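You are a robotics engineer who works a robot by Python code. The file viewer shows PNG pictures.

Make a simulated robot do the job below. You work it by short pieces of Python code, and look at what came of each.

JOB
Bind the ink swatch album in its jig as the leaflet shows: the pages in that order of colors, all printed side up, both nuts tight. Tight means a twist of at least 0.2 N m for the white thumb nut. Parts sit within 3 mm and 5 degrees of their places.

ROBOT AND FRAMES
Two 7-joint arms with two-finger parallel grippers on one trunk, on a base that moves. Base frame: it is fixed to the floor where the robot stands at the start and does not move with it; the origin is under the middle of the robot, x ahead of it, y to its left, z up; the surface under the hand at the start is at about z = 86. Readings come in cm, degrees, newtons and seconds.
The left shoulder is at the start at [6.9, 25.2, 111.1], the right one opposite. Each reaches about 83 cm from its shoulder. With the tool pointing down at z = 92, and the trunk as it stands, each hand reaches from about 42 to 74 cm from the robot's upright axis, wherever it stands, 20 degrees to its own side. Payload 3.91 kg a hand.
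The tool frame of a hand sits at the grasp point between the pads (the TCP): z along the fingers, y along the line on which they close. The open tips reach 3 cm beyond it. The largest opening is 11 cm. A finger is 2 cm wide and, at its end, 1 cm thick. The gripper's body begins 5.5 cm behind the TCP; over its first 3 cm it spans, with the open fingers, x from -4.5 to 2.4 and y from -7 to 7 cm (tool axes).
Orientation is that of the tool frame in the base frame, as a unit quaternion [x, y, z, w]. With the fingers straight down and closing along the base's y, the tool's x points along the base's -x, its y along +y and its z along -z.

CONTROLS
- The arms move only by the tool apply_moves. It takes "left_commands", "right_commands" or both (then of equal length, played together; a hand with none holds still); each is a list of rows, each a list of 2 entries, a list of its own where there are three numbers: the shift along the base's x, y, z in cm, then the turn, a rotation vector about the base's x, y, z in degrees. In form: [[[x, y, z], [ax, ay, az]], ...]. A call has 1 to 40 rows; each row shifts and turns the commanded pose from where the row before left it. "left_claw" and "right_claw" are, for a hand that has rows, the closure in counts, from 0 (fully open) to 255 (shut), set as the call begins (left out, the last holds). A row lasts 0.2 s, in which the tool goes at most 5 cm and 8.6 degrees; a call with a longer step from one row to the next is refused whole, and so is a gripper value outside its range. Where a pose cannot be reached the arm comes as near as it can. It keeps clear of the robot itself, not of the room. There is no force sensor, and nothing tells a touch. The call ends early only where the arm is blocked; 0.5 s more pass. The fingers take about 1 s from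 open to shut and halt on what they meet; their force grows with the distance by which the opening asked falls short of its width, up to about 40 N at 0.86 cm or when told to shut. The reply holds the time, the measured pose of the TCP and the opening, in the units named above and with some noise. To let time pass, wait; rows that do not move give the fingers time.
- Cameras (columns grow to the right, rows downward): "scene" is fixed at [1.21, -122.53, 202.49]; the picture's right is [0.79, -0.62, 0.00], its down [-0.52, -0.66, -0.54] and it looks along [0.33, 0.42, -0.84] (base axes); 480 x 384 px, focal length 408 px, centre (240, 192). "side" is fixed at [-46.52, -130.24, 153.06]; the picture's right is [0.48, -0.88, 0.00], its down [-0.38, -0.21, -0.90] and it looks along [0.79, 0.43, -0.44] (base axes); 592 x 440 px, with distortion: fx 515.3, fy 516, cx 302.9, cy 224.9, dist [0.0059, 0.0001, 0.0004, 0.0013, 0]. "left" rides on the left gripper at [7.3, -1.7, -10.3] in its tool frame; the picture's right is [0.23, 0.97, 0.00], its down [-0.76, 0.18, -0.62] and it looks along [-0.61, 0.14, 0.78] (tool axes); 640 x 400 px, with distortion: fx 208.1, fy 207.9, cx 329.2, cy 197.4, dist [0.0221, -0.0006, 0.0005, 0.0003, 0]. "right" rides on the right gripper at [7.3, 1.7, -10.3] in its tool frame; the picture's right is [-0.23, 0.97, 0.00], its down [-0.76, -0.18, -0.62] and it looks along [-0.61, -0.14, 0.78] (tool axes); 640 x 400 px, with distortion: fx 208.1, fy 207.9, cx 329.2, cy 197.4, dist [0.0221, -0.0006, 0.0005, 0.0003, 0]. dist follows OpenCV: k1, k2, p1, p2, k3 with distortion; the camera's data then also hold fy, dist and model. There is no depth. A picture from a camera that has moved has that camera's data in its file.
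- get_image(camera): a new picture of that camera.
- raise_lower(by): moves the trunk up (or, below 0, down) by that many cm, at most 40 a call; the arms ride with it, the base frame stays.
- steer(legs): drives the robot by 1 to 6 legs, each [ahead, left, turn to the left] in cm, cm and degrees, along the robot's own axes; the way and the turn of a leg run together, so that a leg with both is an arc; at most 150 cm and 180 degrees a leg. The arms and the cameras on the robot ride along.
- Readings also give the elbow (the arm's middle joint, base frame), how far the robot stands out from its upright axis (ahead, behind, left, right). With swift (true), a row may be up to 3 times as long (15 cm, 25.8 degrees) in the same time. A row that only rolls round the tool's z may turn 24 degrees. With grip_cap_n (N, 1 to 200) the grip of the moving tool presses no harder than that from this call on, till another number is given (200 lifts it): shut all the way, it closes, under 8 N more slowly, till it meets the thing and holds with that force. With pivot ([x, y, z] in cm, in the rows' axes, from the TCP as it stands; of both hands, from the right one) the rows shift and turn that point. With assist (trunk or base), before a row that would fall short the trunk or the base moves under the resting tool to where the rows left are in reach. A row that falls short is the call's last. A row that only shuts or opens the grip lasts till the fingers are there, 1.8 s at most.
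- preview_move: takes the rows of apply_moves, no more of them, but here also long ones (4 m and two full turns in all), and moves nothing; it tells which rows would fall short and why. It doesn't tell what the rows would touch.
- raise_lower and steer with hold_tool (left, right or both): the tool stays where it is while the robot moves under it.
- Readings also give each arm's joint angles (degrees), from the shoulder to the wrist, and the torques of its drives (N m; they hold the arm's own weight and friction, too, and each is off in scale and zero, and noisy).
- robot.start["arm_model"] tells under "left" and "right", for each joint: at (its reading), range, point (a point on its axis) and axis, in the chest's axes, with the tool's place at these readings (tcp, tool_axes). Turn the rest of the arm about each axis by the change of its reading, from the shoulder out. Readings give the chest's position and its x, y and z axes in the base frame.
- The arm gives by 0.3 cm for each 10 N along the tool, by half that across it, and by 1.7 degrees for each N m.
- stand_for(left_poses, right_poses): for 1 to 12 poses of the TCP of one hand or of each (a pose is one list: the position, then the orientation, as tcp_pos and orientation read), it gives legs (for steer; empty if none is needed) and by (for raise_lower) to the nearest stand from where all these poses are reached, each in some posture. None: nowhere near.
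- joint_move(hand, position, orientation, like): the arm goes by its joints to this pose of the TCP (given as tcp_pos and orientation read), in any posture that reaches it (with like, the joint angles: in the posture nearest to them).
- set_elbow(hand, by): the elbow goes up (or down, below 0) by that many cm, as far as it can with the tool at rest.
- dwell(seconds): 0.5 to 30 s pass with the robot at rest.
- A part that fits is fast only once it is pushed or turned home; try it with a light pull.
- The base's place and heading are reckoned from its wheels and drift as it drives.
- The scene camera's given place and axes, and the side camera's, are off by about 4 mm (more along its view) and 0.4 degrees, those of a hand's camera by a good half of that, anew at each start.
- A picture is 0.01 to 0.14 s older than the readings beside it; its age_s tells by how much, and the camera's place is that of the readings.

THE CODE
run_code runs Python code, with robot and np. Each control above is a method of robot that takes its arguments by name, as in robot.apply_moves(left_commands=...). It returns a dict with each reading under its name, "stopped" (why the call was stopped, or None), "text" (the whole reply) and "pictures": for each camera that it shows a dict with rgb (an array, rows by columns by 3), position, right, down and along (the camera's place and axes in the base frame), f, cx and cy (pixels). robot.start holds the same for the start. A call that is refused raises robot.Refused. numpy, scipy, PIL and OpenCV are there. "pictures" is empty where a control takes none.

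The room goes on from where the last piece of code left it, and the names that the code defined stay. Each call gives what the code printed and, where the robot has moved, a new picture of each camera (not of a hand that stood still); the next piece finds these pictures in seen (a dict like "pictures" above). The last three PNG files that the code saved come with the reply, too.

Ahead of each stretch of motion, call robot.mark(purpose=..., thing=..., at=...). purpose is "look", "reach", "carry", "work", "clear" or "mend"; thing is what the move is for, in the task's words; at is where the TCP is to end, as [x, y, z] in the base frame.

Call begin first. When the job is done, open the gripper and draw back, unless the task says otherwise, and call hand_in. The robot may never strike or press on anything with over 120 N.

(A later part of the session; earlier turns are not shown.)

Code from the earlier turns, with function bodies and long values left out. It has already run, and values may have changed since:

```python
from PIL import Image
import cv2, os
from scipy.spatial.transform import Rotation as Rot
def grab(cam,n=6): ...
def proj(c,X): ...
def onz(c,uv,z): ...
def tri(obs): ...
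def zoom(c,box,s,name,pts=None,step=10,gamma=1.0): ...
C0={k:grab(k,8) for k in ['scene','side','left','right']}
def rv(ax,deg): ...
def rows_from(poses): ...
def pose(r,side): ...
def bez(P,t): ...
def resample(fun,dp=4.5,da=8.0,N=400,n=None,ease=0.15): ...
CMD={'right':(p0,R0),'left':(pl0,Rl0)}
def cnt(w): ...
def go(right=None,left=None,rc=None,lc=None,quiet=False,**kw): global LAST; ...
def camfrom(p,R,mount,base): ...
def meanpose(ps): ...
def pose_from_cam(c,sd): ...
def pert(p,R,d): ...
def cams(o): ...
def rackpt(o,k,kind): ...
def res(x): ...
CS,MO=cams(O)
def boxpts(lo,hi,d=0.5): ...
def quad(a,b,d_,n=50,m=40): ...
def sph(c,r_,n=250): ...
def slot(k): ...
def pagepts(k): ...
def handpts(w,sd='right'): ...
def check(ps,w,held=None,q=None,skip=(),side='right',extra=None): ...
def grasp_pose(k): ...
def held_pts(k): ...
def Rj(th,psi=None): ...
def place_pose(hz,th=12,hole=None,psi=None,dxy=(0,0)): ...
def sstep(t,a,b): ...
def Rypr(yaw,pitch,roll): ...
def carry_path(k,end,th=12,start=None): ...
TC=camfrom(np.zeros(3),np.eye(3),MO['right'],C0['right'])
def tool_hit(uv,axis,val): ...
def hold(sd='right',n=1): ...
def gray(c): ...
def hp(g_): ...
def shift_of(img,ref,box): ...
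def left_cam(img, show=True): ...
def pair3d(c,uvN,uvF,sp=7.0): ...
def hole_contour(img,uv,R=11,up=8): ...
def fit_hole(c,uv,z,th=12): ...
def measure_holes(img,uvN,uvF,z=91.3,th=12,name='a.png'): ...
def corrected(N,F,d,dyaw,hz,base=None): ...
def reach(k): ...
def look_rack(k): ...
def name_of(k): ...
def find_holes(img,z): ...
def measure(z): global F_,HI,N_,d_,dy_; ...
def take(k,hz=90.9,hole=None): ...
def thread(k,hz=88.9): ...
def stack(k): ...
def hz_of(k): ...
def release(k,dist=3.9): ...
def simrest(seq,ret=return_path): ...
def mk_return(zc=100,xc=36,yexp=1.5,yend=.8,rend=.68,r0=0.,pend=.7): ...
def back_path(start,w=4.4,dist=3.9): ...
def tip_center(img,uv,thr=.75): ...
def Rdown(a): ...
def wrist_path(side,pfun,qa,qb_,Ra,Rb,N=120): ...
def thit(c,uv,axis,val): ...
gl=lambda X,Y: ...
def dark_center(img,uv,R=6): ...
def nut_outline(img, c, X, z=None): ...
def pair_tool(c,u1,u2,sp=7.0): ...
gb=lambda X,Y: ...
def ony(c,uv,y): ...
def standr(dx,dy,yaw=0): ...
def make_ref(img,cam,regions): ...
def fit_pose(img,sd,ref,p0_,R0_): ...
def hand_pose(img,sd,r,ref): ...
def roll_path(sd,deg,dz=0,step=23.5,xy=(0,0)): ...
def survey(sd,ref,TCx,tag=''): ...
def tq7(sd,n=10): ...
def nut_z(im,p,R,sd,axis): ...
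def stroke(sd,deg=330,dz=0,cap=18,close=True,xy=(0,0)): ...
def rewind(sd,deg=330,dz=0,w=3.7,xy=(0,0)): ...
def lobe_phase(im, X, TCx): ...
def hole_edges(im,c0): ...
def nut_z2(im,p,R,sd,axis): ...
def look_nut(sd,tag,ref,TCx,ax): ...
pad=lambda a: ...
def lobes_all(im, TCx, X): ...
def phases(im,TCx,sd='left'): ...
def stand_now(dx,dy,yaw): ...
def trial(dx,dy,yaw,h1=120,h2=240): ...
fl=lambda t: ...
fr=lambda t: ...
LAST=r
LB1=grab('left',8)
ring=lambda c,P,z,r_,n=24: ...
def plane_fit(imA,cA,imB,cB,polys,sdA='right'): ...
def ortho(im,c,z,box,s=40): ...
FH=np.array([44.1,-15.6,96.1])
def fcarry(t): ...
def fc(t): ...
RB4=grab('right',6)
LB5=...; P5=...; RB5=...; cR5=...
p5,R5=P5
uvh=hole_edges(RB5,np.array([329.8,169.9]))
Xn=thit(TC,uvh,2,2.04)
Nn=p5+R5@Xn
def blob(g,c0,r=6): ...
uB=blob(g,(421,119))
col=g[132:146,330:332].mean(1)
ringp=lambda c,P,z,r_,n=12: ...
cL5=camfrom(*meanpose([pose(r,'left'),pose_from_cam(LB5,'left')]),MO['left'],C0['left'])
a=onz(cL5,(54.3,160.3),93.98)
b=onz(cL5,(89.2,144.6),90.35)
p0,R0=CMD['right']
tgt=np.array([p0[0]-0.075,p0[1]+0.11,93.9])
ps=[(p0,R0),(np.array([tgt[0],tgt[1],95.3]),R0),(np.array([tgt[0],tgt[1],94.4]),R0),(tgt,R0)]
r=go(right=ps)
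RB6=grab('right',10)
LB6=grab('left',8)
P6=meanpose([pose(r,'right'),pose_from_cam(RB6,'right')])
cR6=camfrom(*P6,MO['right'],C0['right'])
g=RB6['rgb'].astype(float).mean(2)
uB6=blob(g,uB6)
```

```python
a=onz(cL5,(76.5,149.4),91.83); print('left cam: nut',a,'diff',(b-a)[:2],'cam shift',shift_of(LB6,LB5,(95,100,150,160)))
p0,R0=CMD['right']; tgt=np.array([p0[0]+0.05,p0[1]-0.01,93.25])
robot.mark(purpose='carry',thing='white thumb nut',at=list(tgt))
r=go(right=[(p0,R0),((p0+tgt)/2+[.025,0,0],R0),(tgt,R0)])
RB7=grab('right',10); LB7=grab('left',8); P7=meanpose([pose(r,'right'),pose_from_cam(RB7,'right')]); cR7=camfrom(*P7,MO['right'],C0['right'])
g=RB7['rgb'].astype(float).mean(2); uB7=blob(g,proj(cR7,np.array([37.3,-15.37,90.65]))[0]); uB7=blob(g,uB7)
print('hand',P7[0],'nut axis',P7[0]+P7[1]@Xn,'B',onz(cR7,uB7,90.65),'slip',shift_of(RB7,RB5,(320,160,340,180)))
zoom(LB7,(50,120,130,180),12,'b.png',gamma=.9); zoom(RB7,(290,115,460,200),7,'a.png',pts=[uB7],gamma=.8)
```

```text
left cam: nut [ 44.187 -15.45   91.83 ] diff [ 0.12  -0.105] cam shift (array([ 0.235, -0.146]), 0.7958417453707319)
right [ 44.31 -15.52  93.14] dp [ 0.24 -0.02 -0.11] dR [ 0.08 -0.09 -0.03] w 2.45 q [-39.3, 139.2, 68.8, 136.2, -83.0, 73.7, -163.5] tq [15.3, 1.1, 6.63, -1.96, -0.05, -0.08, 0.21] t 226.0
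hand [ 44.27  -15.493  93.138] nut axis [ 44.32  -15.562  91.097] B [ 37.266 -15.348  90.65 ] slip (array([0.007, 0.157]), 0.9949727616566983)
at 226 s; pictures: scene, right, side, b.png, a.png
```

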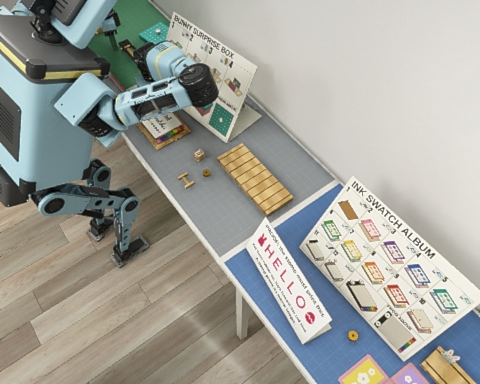

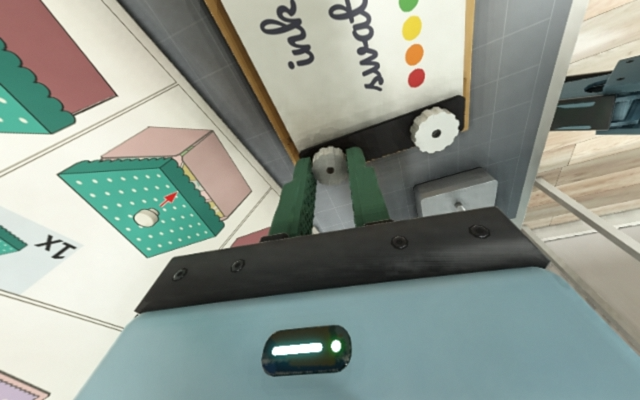

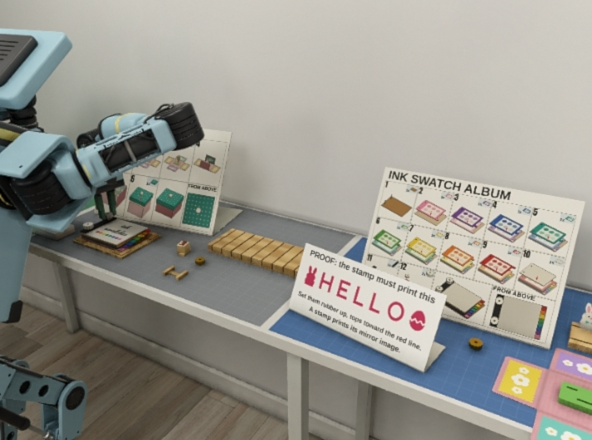

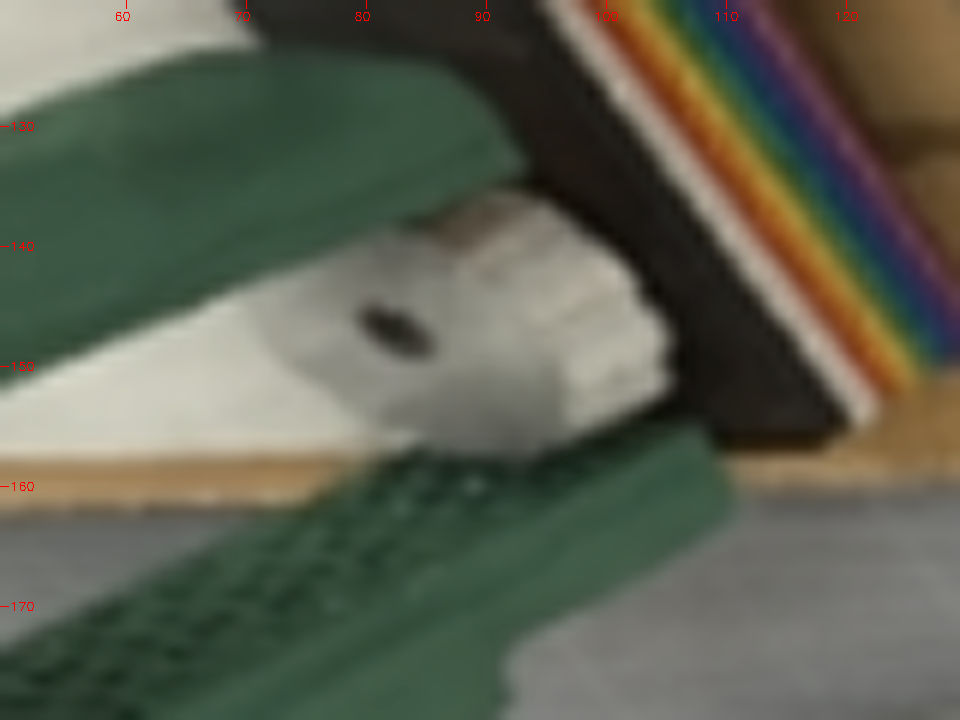

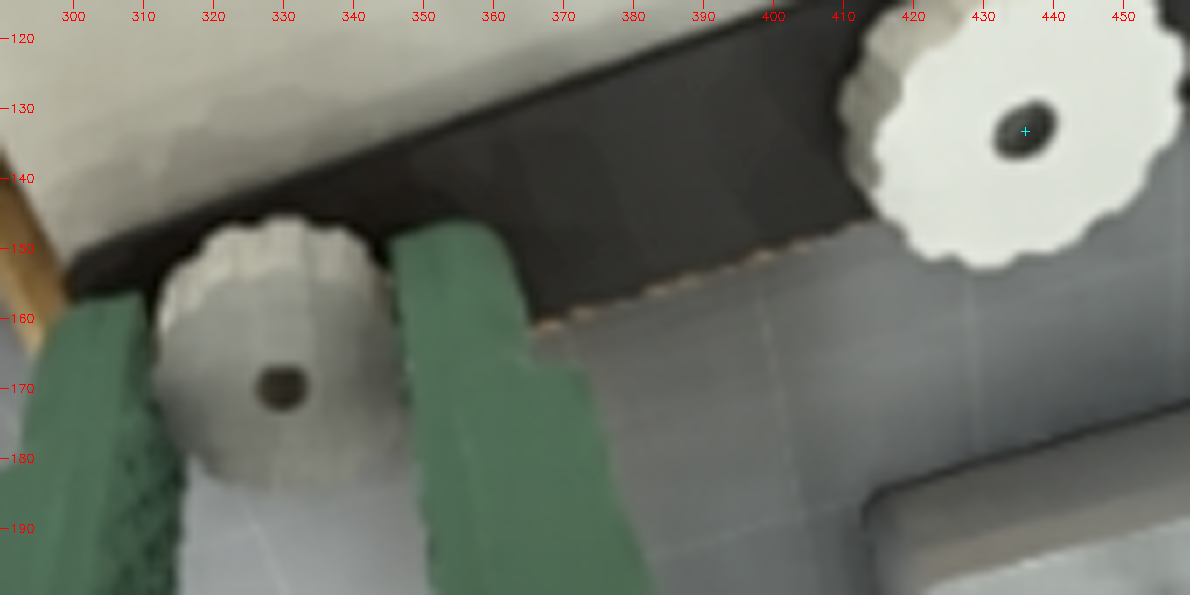

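```python
AXF=np.array([44.308,-15.555]); HT=[]
def height_L(tag):
    im=grab('left',8); sh,cc=shift_of(im,LB5,(100,60,160,125))
    g=im['rgb'].astype(float).mean(2); c0=np.array([84.,146.5])+sh
    sub=cv2.GaussianBlur(g,(0,0),1.2); x0,y0=int(c0[0])-4,int(c0[1])-3; w=sub[y0:y0+7,x0:x0+10]; iy,ix=np.unravel_index(w.argmin(),w.shape)
    ix+=x0; iy+=y0; w=g[iy-4:iy+5,ix-5:ix+6]; bg=np.percentile(w,55); m=np.clip((bg-w)/(bg-w.min())-.35,0,.3); yy,xx=np.mgrid[iy-4:iy+5,ix-5:ix+6]
    uv=np.array([(m*xx).sum()/m.sum(),(m*yy).sum()/m.sum()])-sh
    zs=np.arange(90,92,.005); d=np.linalg.norm(proj(cL5,np.c_[np.tile(AXF,(len(zs),1)),zs])-uv,axis=1)
    print('  ',tag,'uv',uv.round(2),'z',zs[d.argmin()].round(3),'off',d.min().round(2),'cam shift',sh.round(2),round(cc,2)); HT.append((tag,im)); return im
height_L('start')
print(LAST.get("right joints allow a turn about the tool's z of"))
p0,R0=CMD['right']
robot.mark(purpose='work',thing='white thumb nut',at=list(p0-[0,0,.33]))
ps=[(p0,R0)]+[(p+[0,0,-.28],R) for p,R in roll_path('right',330,dz=-.05,step=23.8)]
pv=robot.preview_move(right_commands=rows_from(ps))['text']; print(pv)
if pv.startswith('every'):
    r=go(right=ps)
    im=height_L('end1'); RE1=grab('right',8); print(phases(RB7,TC,'right'),phases(RE1,TC,'right'))
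    zoom(im,(50,120,130,180),12,'b.png',gamma=.9)
```

```text
start uv [ 82.36 147.24] z 91.14 off 0.48 cam shift [ 0.12 -0.07] 0.99
[340.0, -10.0]
every row is in reach
right [ 44.27 -15.59  93.  ] dp [ 0.2  -0.09  0.08] dR [0.13 0.19 0.17] w 2.45 q [-32.1, 141.9, 61.1, 136.1, -80.6, 67.2, 165.4] tq [14.36, 1.07, 5.53, -1.67, -0.09, -0.22, 0.26] t 229.6
   end1 uv [ 83.72 147.2 ] z 91.01 off 0.05 cam shift [ 0.6  -0.12] 0.98
(array([ 0.  , -0.04,  2.14]), 'near', (13.2, 0.041, 1.25), 'far', (-7.2, 0.058, 1.338)) (array([ 0.  , -0.04,  2.13]), 'near', (13.0, 0.042, 1.253), 'far', (-13.7, 0.012, 1.275))
at 230 s; pictures: scene, right, side, b.png
```

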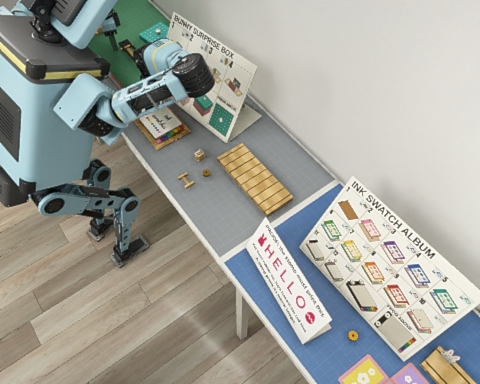

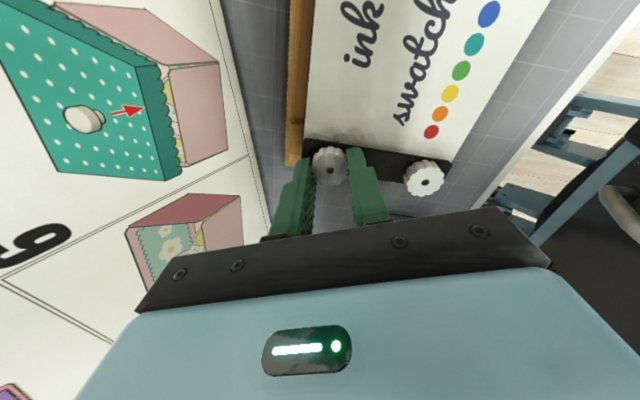

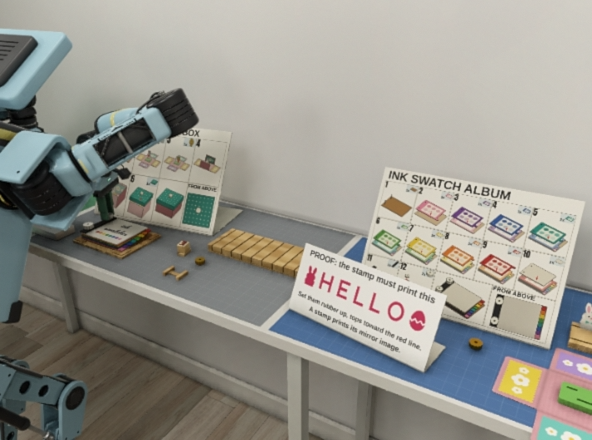

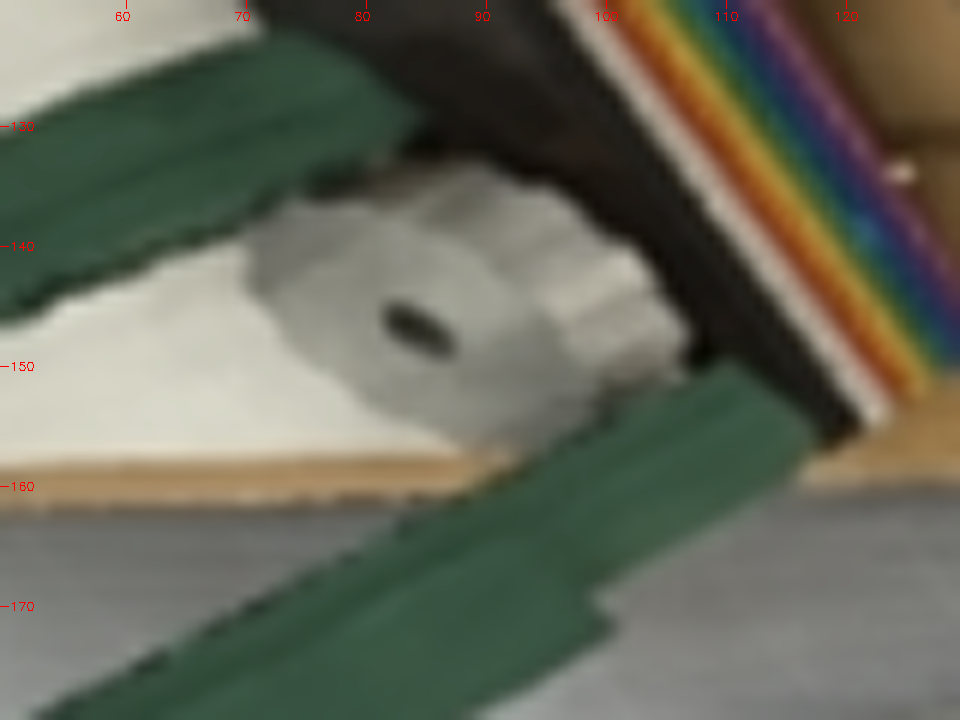

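```python
def height_L(tag,im=None):
    if im is None: im=grab('left',8); HT.append((tag,im))
    shB,cc=shift_of(im,LB5,(10,60,60,92)); sh2,c2=shift_of(im,LB5,(118,95,160,165)); sh=(shB+sh2)/2 if c2>.9 else shB
    g=im['rgb'].astype(float).mean(2); c0=np.array([85.,146.5])+sh
    sub=cv2.GaussianBlur(g,(0,0),1.2); x0,y0=int(c0[0])-4,int(c0[1])-3; w=sub[y0:y0+7,x0:x0+9]; iy,ix=np.unravel_index(w.argmin(),w.shape)
    ix+=x0; iy+=y0; w=g[iy-4:iy+5,ix-5:ix+6]; bg=np.percentile(w,55); m=np.clip((bg-w)/(bg-w.min())-.35,0,.3); yy,xx=np.mgrid[iy-4:iy+5,ix-5:ix+6]
    uv=np.array([(m*xx).sum()/m.sum(),(m*yy).sum()/m.sum()])-sh
    zs=np.arange(90,92,.005); d=np.linalg.norm(proj(cL5,np.c_[np.tile(AXF,(len(zs),1)),zs])-uv,axis=1)
    print('  ',tag,'uv',uv.round(2),'z',zs[d.argmin()].round(3),'off',d.min().round(2),'cam shift',shB.round(2),round(cc,2),sh2.round(2),round(c2,2)); return im
for t,i in HT: height_L(t,i)
r=rewind('right',dz=0.15)
height_L('open1'); RO1=grab('right',8); print(phases(RO1,TC,'right'))
uv=hole_edges(RO1,nut_z(RO1,*CMD['right'],'right',CMD['right'][0][:2])[0]); p,R=meanpose([pose(r,'right'),pose_from_cam(RO1,'right')]); print(uv,p,thit(TC,uv,2,p[2]-91.01))
zoom(RO1,(290,125,370,205),9,'a.png',gamma=.8)
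```

```text
start uv [ 82.77 147.42] z 91.11 off 0.14 cam shift [-0.65 -0.29] 0.99 [ 0.07 -0.2 ] 0.98
   end1 uv [ 83.54 147.21] z 91.025 off 0.02 cam shift [1.11 0.  ] 0.99 [ 0.46 -0.28] 0.95
right [ 44.29 -15.62  93.05] dp [ 0.22 -0.12 -0.02] dR [0.33 0.14 0.54] w 3.73 q [-44.1, 137.9, 73.6, 136.1, -84.5, 77.4, -163.7] tq [14.92, 0.49, 6.15, -2.09, -0.18, -0.16, 0.19] t 233.4
   open1 uv [ 83.65 147.25] z 91.02 off 0.08 cam shift [0.66 0.21] 0.99 [0.37 0.08] 0.97
(array([ 0.  , -0.04,  2.12]), 'near', (12.5, 0.048, 1.249), 'far', (-14.4, 0.053, 1.262))
[329.3  169.96] [ 44.321 -15.652  93.056] [ 0.06  -0.092  2.046]
at 233 s; pictures: scene, right, side, a.png
```

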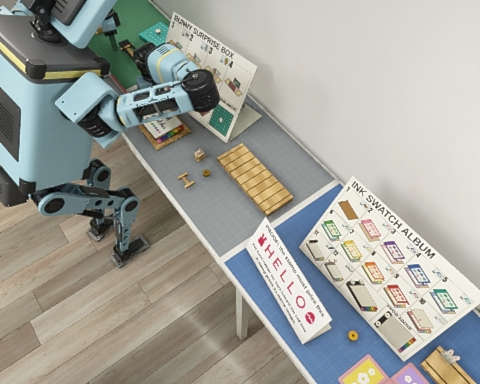

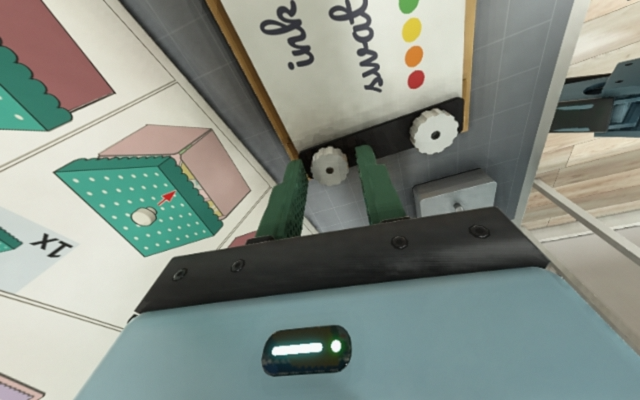

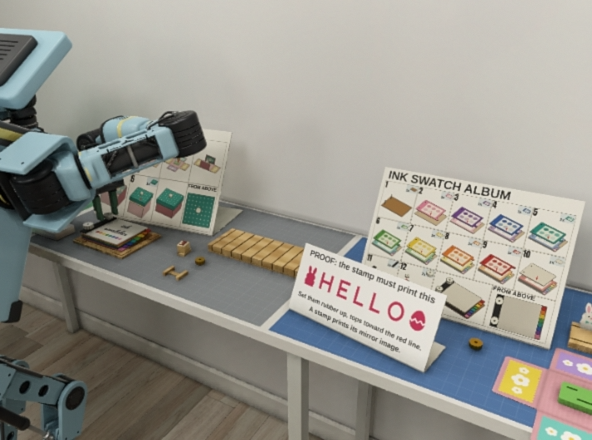

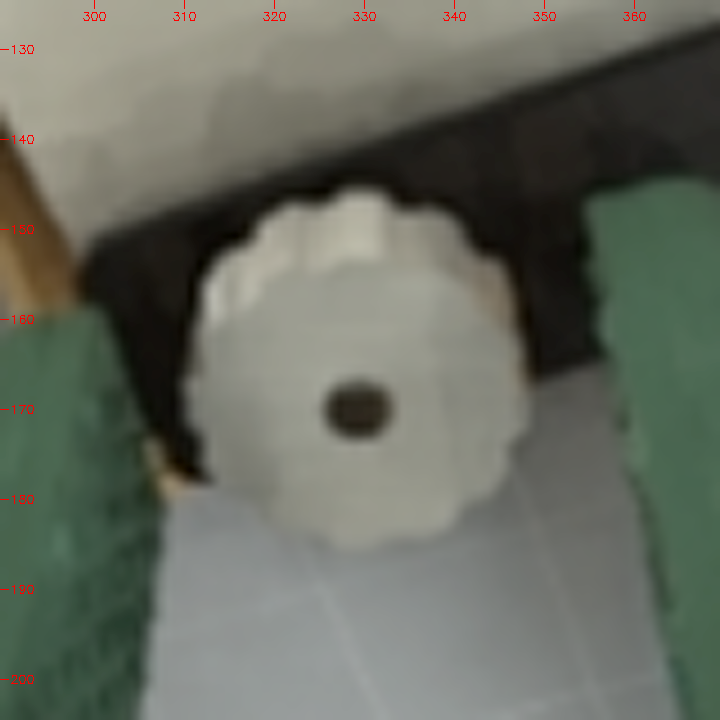

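```python
for k in (2,3,4):
    r=stroke('right',dz=-0.09,cap=18)
    height_L('end%d'%k); im=grab('right',6); ph=phases(im,TC,'right'); print('   ',ph)
    if r['stopped'] or r['right_joint torques'][-1]>0.37 or abs((ph[2][0]-12.8+15)%30-15)>5: print('load or slip'); break
    r=rewind('right')
    if r['stopped']: break
im=height_L('now'); RO=grab('right',8); print(phases(RO,TC,'right'))
zoom(RO,(290,105,470,205),7,'a.png',gamma=.8)
```

```text
right [ 44.28 -15.64  92.95] dp [ 0.21 -0.14 -0.03] dR [0.1  0.35 0.02] w 2.47 q [-32.6, 141.6, 61.6, 136.0, -80.6, 67.7, 165.4] tq [14.42, 1.5, 6.06, -2.43, -0.06, 0.0, 0.22] t 237.6
   end2 uv [ 83.94 146.81] z 90.97 off 0.21 cam shift [ 0.78 -0.22] 0.99 [ 0.44 -0.19] 0.95
    (array([ 0.  , -0.04,  2.09]), 'near', (13.0, 0.048, 1.228), 'far', (-12.9, 0.025, 1.259))
right [ 44.31 -15.46  92.86] dp [ 0.24  0.04 -0.12] dR [ 0.23 -0.26  0.3 ] w 3.63 q [-44.2, 138.0, 73.6, 136.3, -85.0, 77.4, -163.1] tq [14.36, 1.03, 6.62, -1.83, -0.21, -0.15, 0.21] t 241.3
right [ 44.14 -15.5   92.73] dp [ 0.07  0.   -0.16] dR [0.19 0.29 0.02] w 2.46 q [-32.9, 141.5, 61.6, 136.1, -81.1, 67.6, 165.7] tq [14.25, 2.1, 5.2, -2.12, -0.08, -0.08, 0.24] t 245.5
   end3 uv [ 84.83 146.66] z 90.875 off 0.04 cam shift [ 1.16 -0.12] 0.99 [ 0.59 -0.3 ] 0.94
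    (array([ 0.  , -0.04,  2.02]), 'near', (13.0, 0.047, 1.248), 'far', (13.7, 0.025, 1.24))
right [ 44.18 -15.47  92.7 ] dp [ 0.11  0.03 -0.19] dR [0.33 0.14 0.3 ] w 3.75 q [-44.7, 138.0, 73.1, 136.1, -85.4, 77.0, -163.3] tq [14.17, 0.7, 6.78, -2.0, -0.03, -0.14, 0.17] t 249.2
right [ 44.21 -15.5   92.75] dp [ 0.14  0.   -0.05] dR [0.06 0.1  0.02] w 2.46 q [-33.7, 141.8, 61.4, 136.1, -81.9, 67.4, 166.1] tq [13.74, 1.62, 5.21, -1.88, -0.08, -0.08, 0.28] t 253.7
   end4 uv [ 85.52 146.33] z 90.795 off 0.02 cam shift [0.72 0.34] 0.99 [0.29 0.12] 0.96
    (array([ 0.  , -0.04,  1.98]), 'near', (12.4, 0.046, 1.25), 'far', (12.2, 0.036, 1.248))
right [ 44.19 -15.51  92.56] dp [ 0.12 -0.01 -0.24] dR [0.35 0.3  0.13] w 3.67 q [-43.9, 138.0, 73.2, 136.1, -84.6, 77.0, -163.5] tq [15.14, 0.19, 6.44, -1.46, -0.08, 0.05, 0.27] t 257.4
   now uv [ 85.55 146.41] z 90.795 off 0.11 cam shift [ 0.9  -0.11] 0.99 [ 0.56 -0.16] 0.95
(array([ 0.  , -0.04,  1.88]), 'near', (12.0, 0.049, 1.252), 'far', (14.4, 0.054, 1.257))
at 257 s; pictures: scene, right, side, a.png
```

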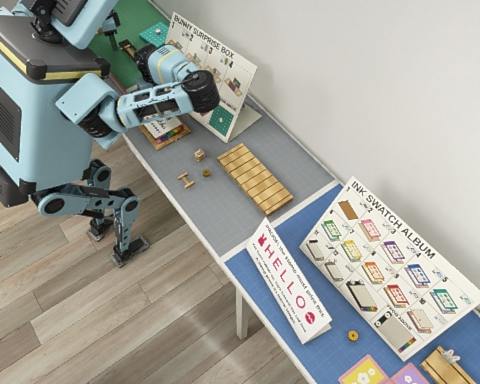

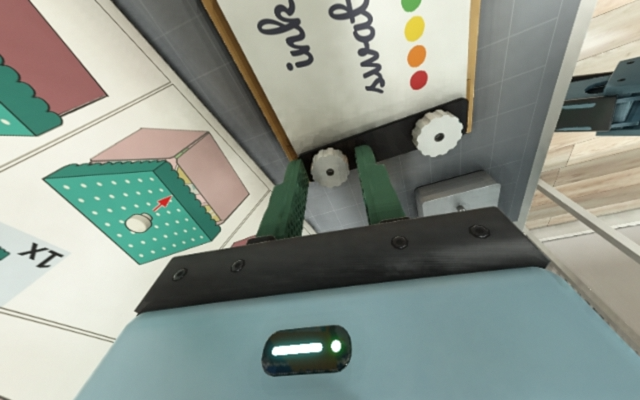

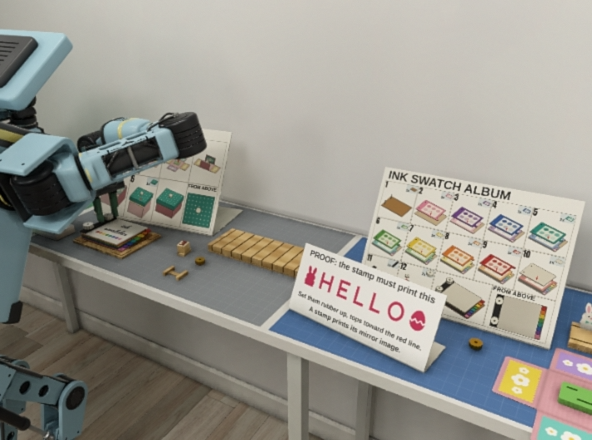

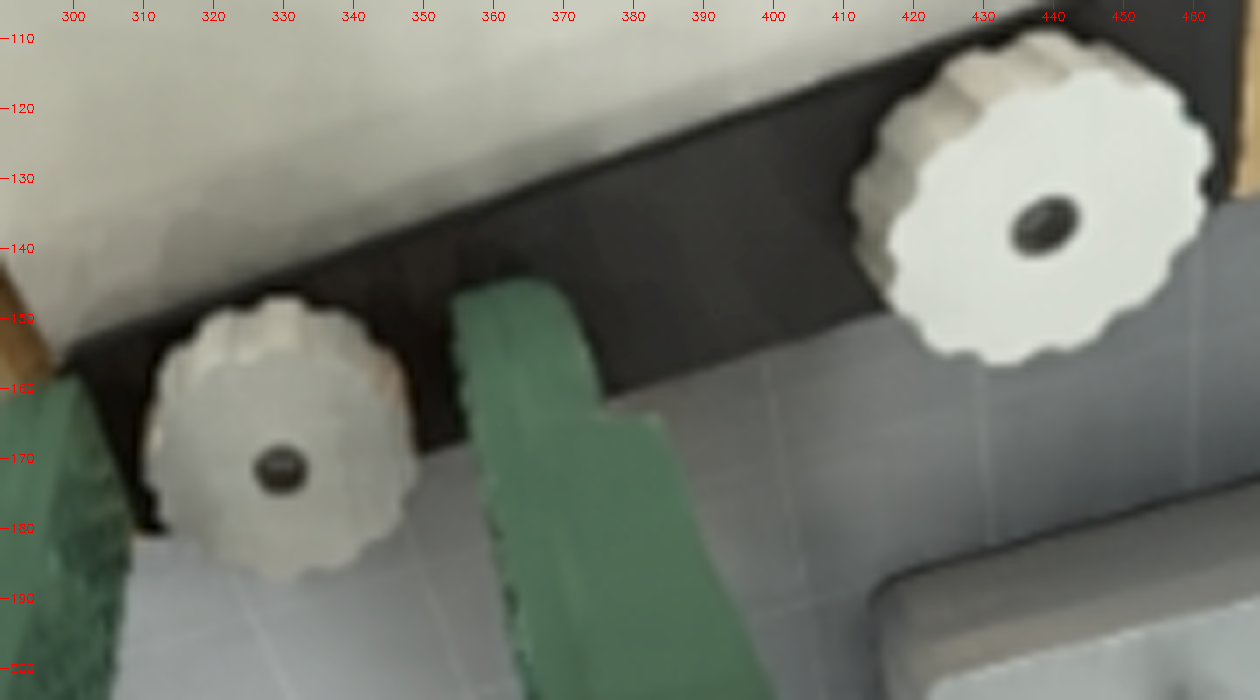

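```python
p0,R0=CMD['right']
robot.mark(purpose='work',thing='white thumb nut',at=list(p0))
ps=[(p0,R0),(p0,R0)]+[(p,R) for p,R in roll_path('right',285,dz=-.02,step=23.8)][1:]
r=go(right=ps,rc=255,grip_cap_n=16)
im=grab('right',8); print(phases(im,TC,'right')); iL=height_L('end5')
zoom(im,(290,125,370,205),9,'a.png',gamma=.8); zoom(iL,(50,120,130,180),12,'b.png',gamma=.9)
```

```text
right [ 44.28 -15.74  92.56] dp [ 0.21 -0.24 -0.22] dR [-0.02  0.47  0.04] w 2.49 q [-36.6, 140.7, 64.1, 135.9, -82.7, 70.0, 121.0] tq [15.82, 0.78, 7.76, -2.35, -0.51, -0.6, 0.23] t 261.2
(array([ 0.  , -0.04,  1.7 ]), 'near', (11.3, 0.043, 1.196), 'far', (11.3, 0.036, 1.27))
   end5 uv [ 85.42 146.1 ] z 90.795 off 0.23 cam shift [-0.18 -0.83] 0.99 [0.37 0.1 ] 0.95
at 261 s; pictures: scene, right, side, a.png, b.png
```

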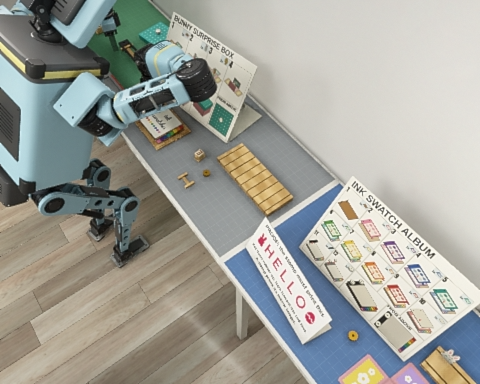

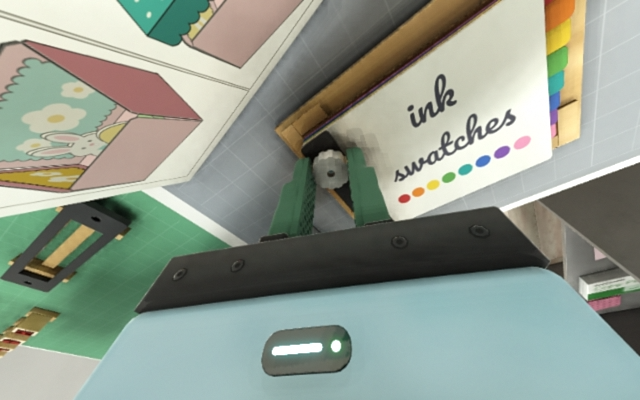

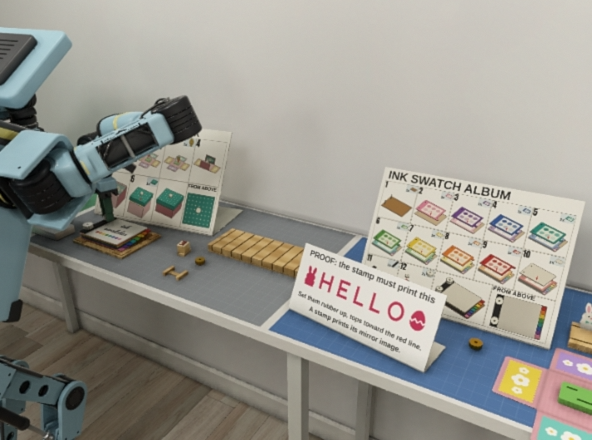

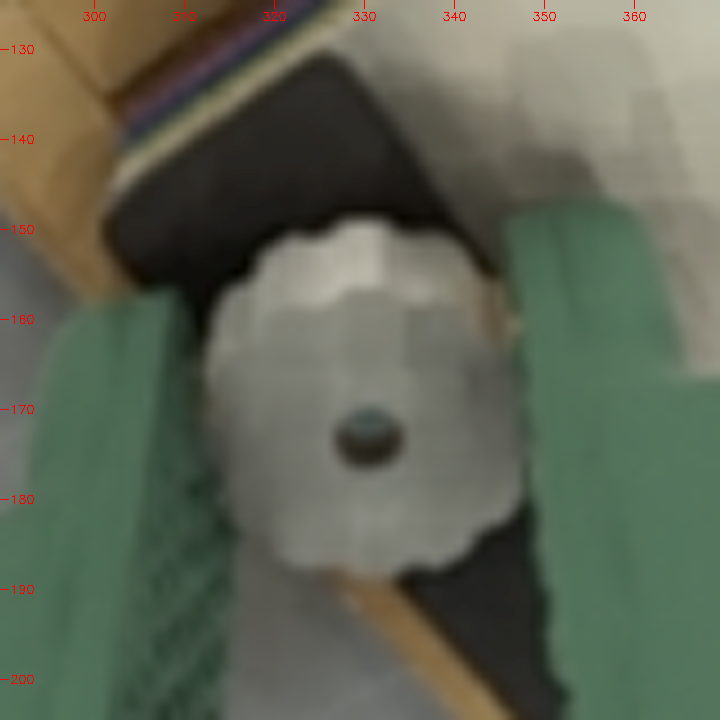

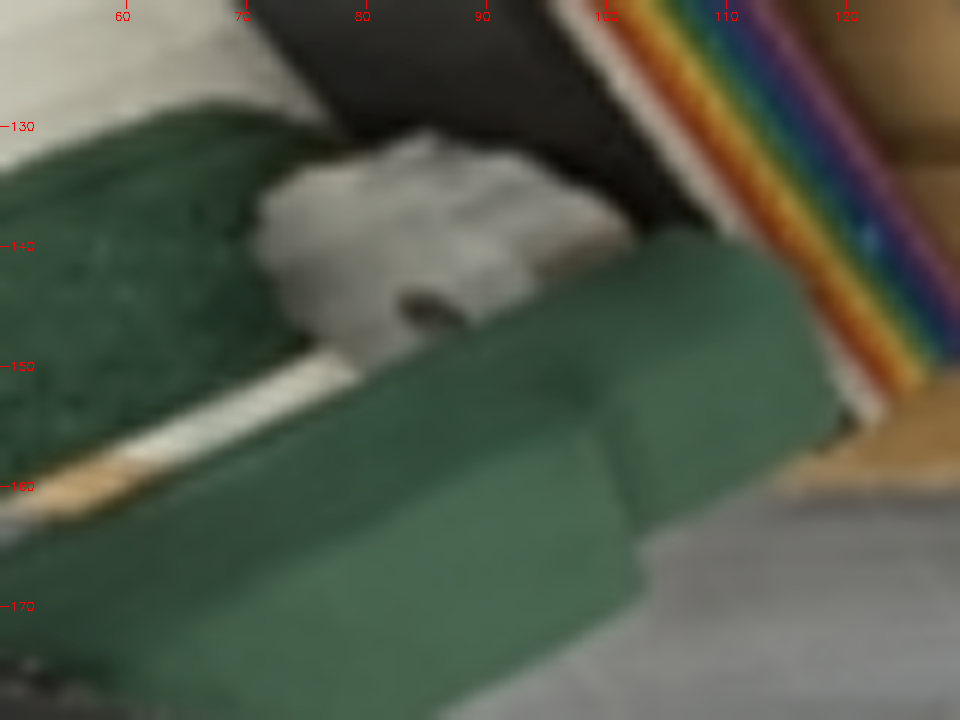

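```python
r=stroke('right',deg=45,cap=16,close=False,dz=0.02)
im=grab('right',8); print(phases(im,TC,'right')); iL=height_L('end5b')
zoom(im,(290,125,370,205),9,'a.png',gamma=.8)
```

```text
right [ 44.25 -15.54  92.7 ] dp [ 0.18 -0.04 -0.1 ] dR [0.1  0.35 0.43] w 2.42 q [-33.3, 141.4, 62.0, 136.0, -81.0, 68.0, 165.1] tq [14.62, 1.4, 6.39, -3.09, -0.29, -0.4, 0.44] t 262.1
(array([ 0.  , -0.04,  1.93]), 'near', (-3.8, 0.046, 1.242), 'far', (-1.2, 0.058, 1.253))
   end5b uv [ 85.74 146.29] z 90.77 off 0.08 cam shift [ 1.03 -0.32] 0.99 [ 0.6  -0.26] 0.95
at 262 s; pictures: scene, right, side, a.png
```

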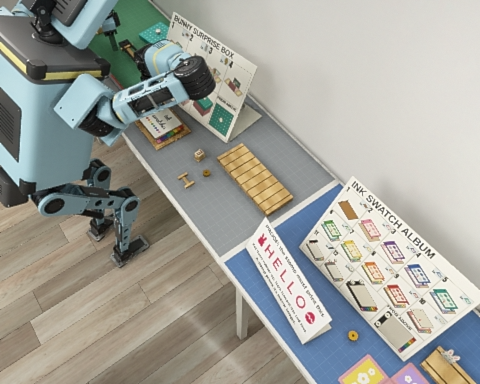

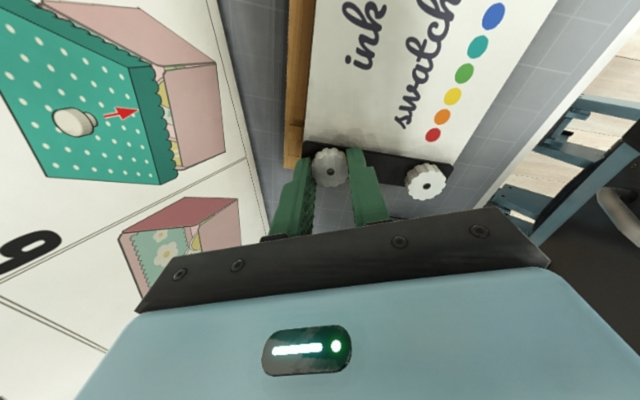

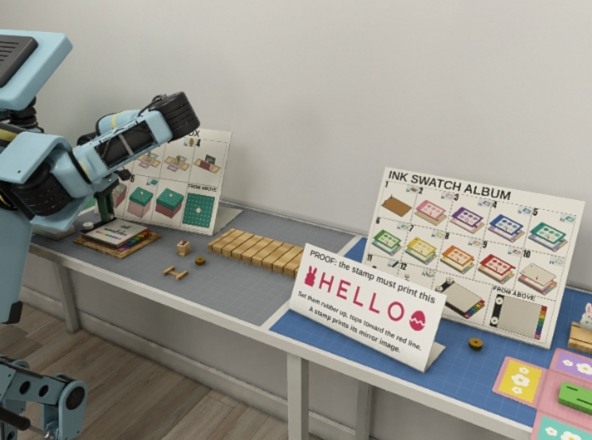

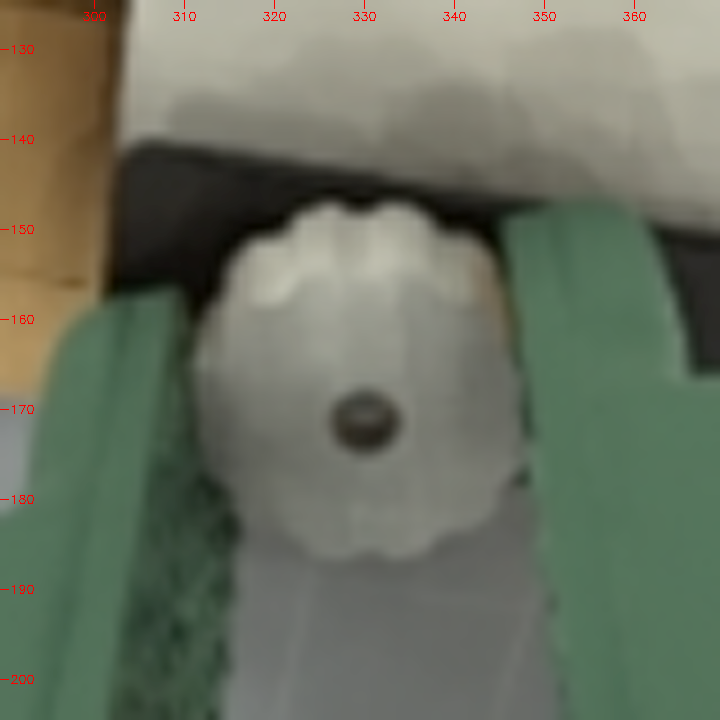

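```python
r=rewind('right',deg=60,dz=0.04)
imo=grab('right',8); print(phases(imo,TC,'right'))
r=stroke('right',deg=30,cap=30)
imt=grab('right',8); print(phases(imt,TC,'right'))
Image.fromarray(np.hstack([zoom(i,(290,130,370,210),8,None,gamma=.8) for i in (imo,imt)])).save('a.png')
```

```text
right [ 44.35 -15.53  92.67] dp [ 0.28 -0.03 -0.17] dR [0.02 0.34 0.66] w 3.7 q [-36.7, 140.8, 64.2, 135.8, -82.9, 70.0, 105.6] tq [15.09, 1.07, 6.4, -1.8, -0.3, -0.09, 0.27] t 263.6
(array([ 0.  , -0.04,  1.72]), 'near', (1.4, 0.038, 1.174), 'far', (-7.1, 0.055, 1.284))
right [ 44.22 -15.58  92.71] dp [ 0.15 -0.08 -0.13] dR [0.15 0.07 0.44] w 2.42 q [-35.3, 140.9, 63.4, 136.2, -82.5, 69.2, 135.8] tq [15.15, 1.06, 6.85, -2.65, -0.33, -0.29, 0.41] t 265.1
(array([ 0.  , -0.04,  1.89]), 'near', (5.7, 0.048, 1.238), 'far', (7.7, 0.051, 1.259))
at 265 s; pictures: scene, right, side, a.png
```

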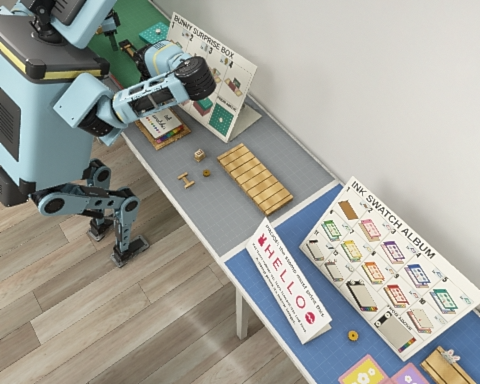

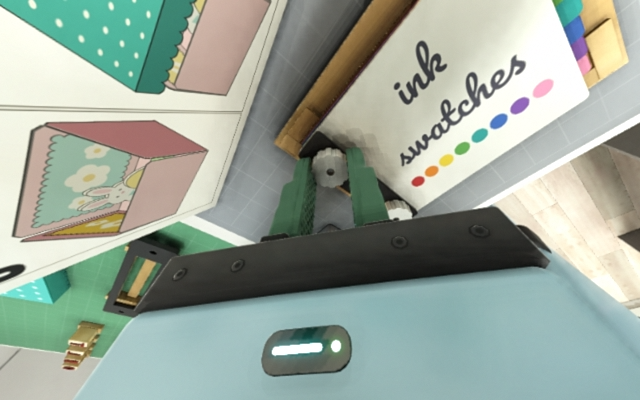

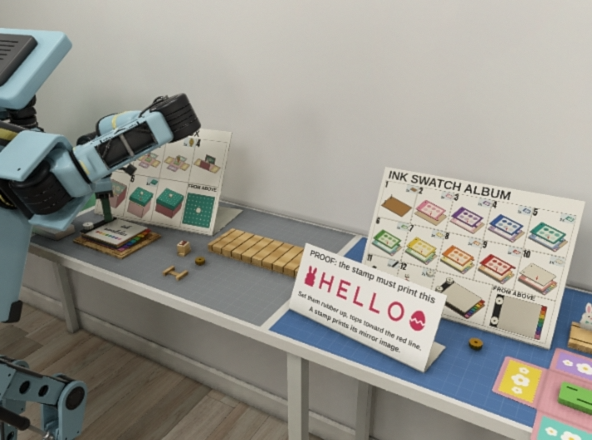

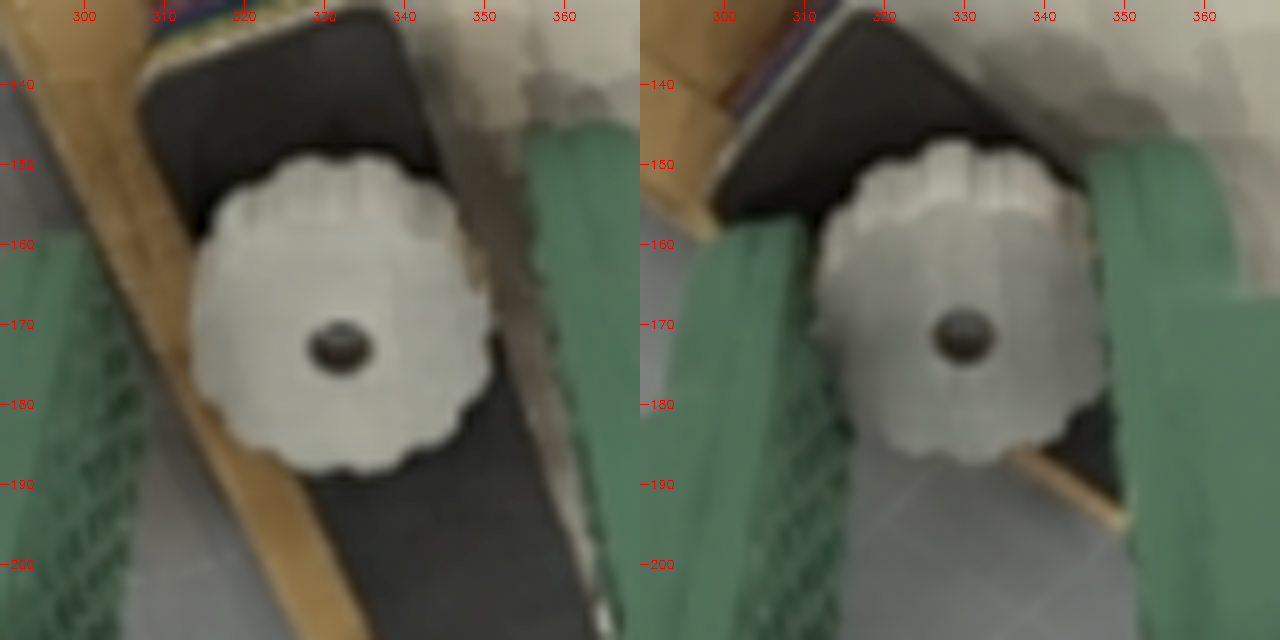

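```python
p0,R0=CMD['right']
robot.mark(purpose='work',thing='white thumb nut',at=list(p0))
ps=[(p0,R0)]*3+roll_path('right',24,step=6.01)[1:]
r=go(right=ps,rc=255,grip_cap_n=40)
imt2=grab('right',8); print(phases(imt2,TC,'right'))
pc,Rc_=pose_from_cam(imt2,'right'); print('lag by camera data',np.degrees(Rot.from_matrix(Rc_@CMD['right'][1].T).as_rotvec()).round(2))
Image.fromarray(np.hstack([zoom(i,(290,130,370,210),8,None,gamma=.8) for i in (imt,imt2)])).save('a.png')
```

```text
right [ 44.26 -15.55  92.73] dp [ 0.19 -0.05 -0.11] dR [0.06 0.1  1.33] w 2.38 q [-33.4, 141.3, 62.3, 136.2, -81.4, 68.2, 158.7] tq [15.94, 1.49, 7.21, -3.5, -0.14, -0.49, 0.8] t 266.6
(array([ 0.  , -0.04,  1.97]), 'near', (-5.3, 0.046, 1.254), 'far', (-3.2, 0.052, 1.257))
lag by camera data [0.04 0.27 1.16]
at 267 s; pictures: scene, right, side, a.png
```

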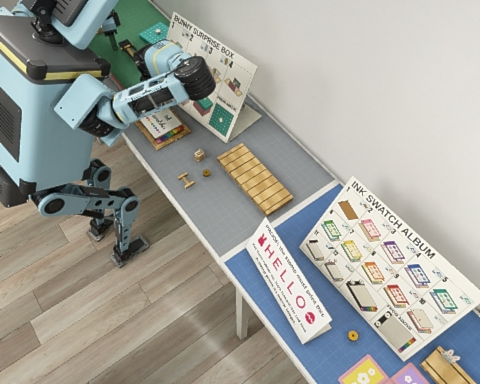

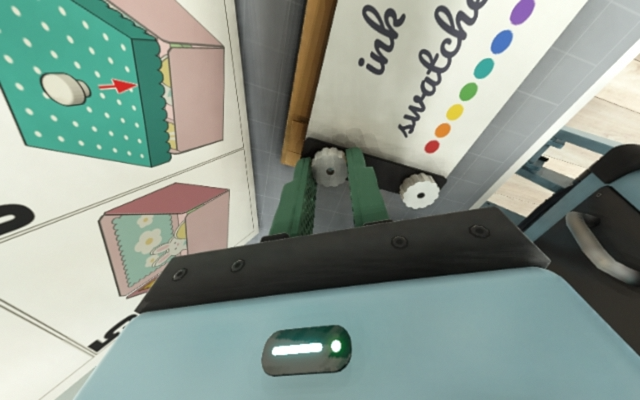

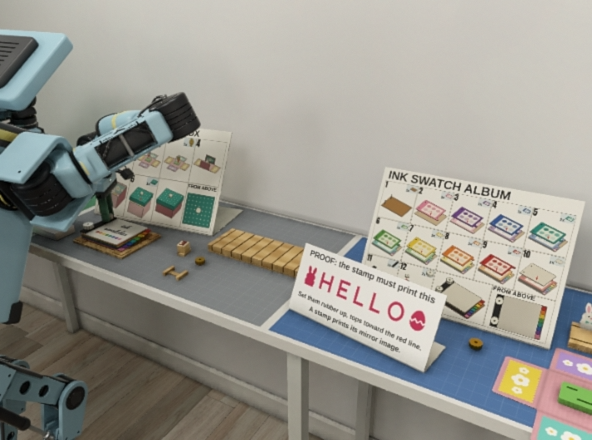

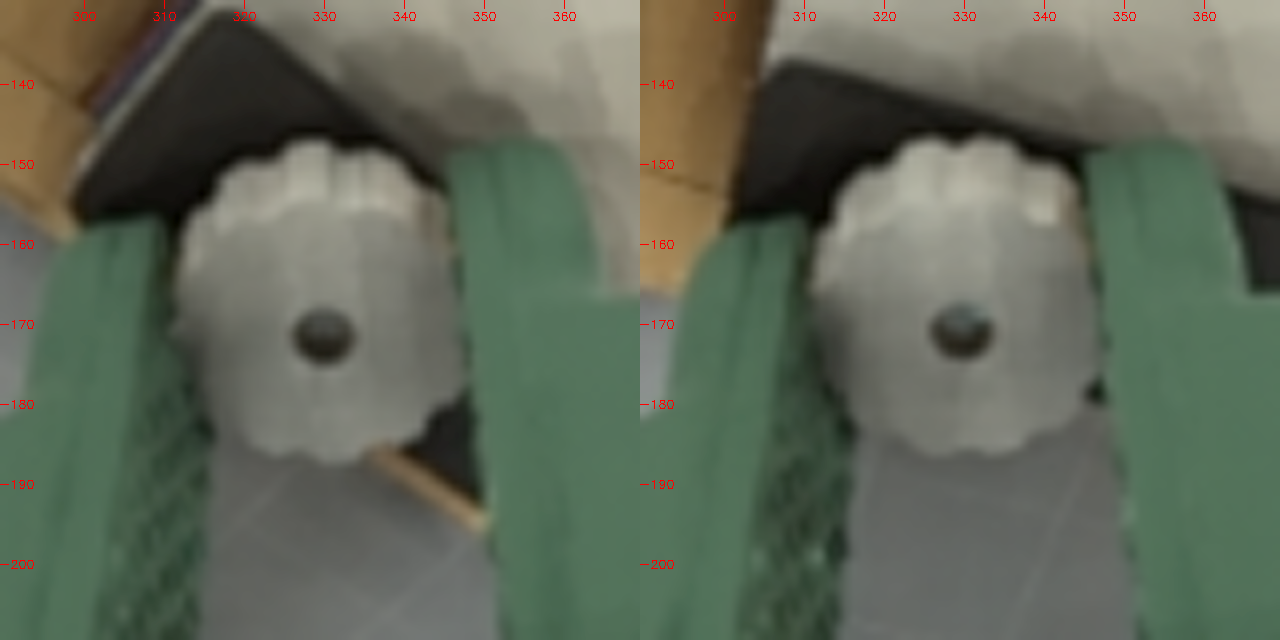

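```python
p0,R0=CMD['right']; end=np.array([43,-37,103.])
ps=resample(lambda t:(bez([p0,p0+[0,0,9],p0+[0,-3,10.5],end],t),R0),n=10,ease=.2); ps=[ps[0]]+ps
print([p.round(1).tolist() for p,_ in ps[:6]])
check(ps,4.6,skip=('posts','album')); pv=robot.preview_move(right_commands=rows_from(ps))['text']; print(pv)
if pv.startswith('every'):
    robot.mark(purpose='clear',thing='white thumb nut',at=list(end))
    r=go(right=ps,rc=cnt(4.6))
    LF=grab('left',10); RF=grab('right',10); scF=grab('scene',10); sdF=grab('side',10)
    Image.fromarray(np.hstack([zoom(i,(0,30,160,180),5,None,gamma=.9) for i in (LB1,LF)])).save('a.png')
    a=zoom(sdF,(60,195,180,270),8,None,gamma=.8); b=zoom(scF,(115,85,200,160),8,None,gamma=.8); Image.fromarray(np.hstack([a,b])).save('b.png')
```

```text
[[44.1, -15.5, 92.8], [44.1, -15.5, 92.8], [44.1, -15.5, 93.7], [44.1, -15.7, 96.3], [44.0, -17.0, 99.6], [43.9, -19.7, 101.6]]
n 11 close: {}
  q end [-15.  93.  68. 138. -70. 104. 123.] margin [33.  5. 78.  4. 83. 11. 12.] step 8.0 ikerr 0.00
every row is in reach
right [ 43.12 -37.13 102.87] dp [ 0.12 -0.13 -0.13] dR [0.28 0.24 0.15] w 4.59 q [-10.6, 93.0, 62.7, 138.2, -70.6, 103.3, 122.0] tq [7.1, 8.75, 5.95, -2.93, -0.22, -0.01, 0.22] t 269.7
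at 270 s; pictures: scene, right, side, a.png, b.png
```

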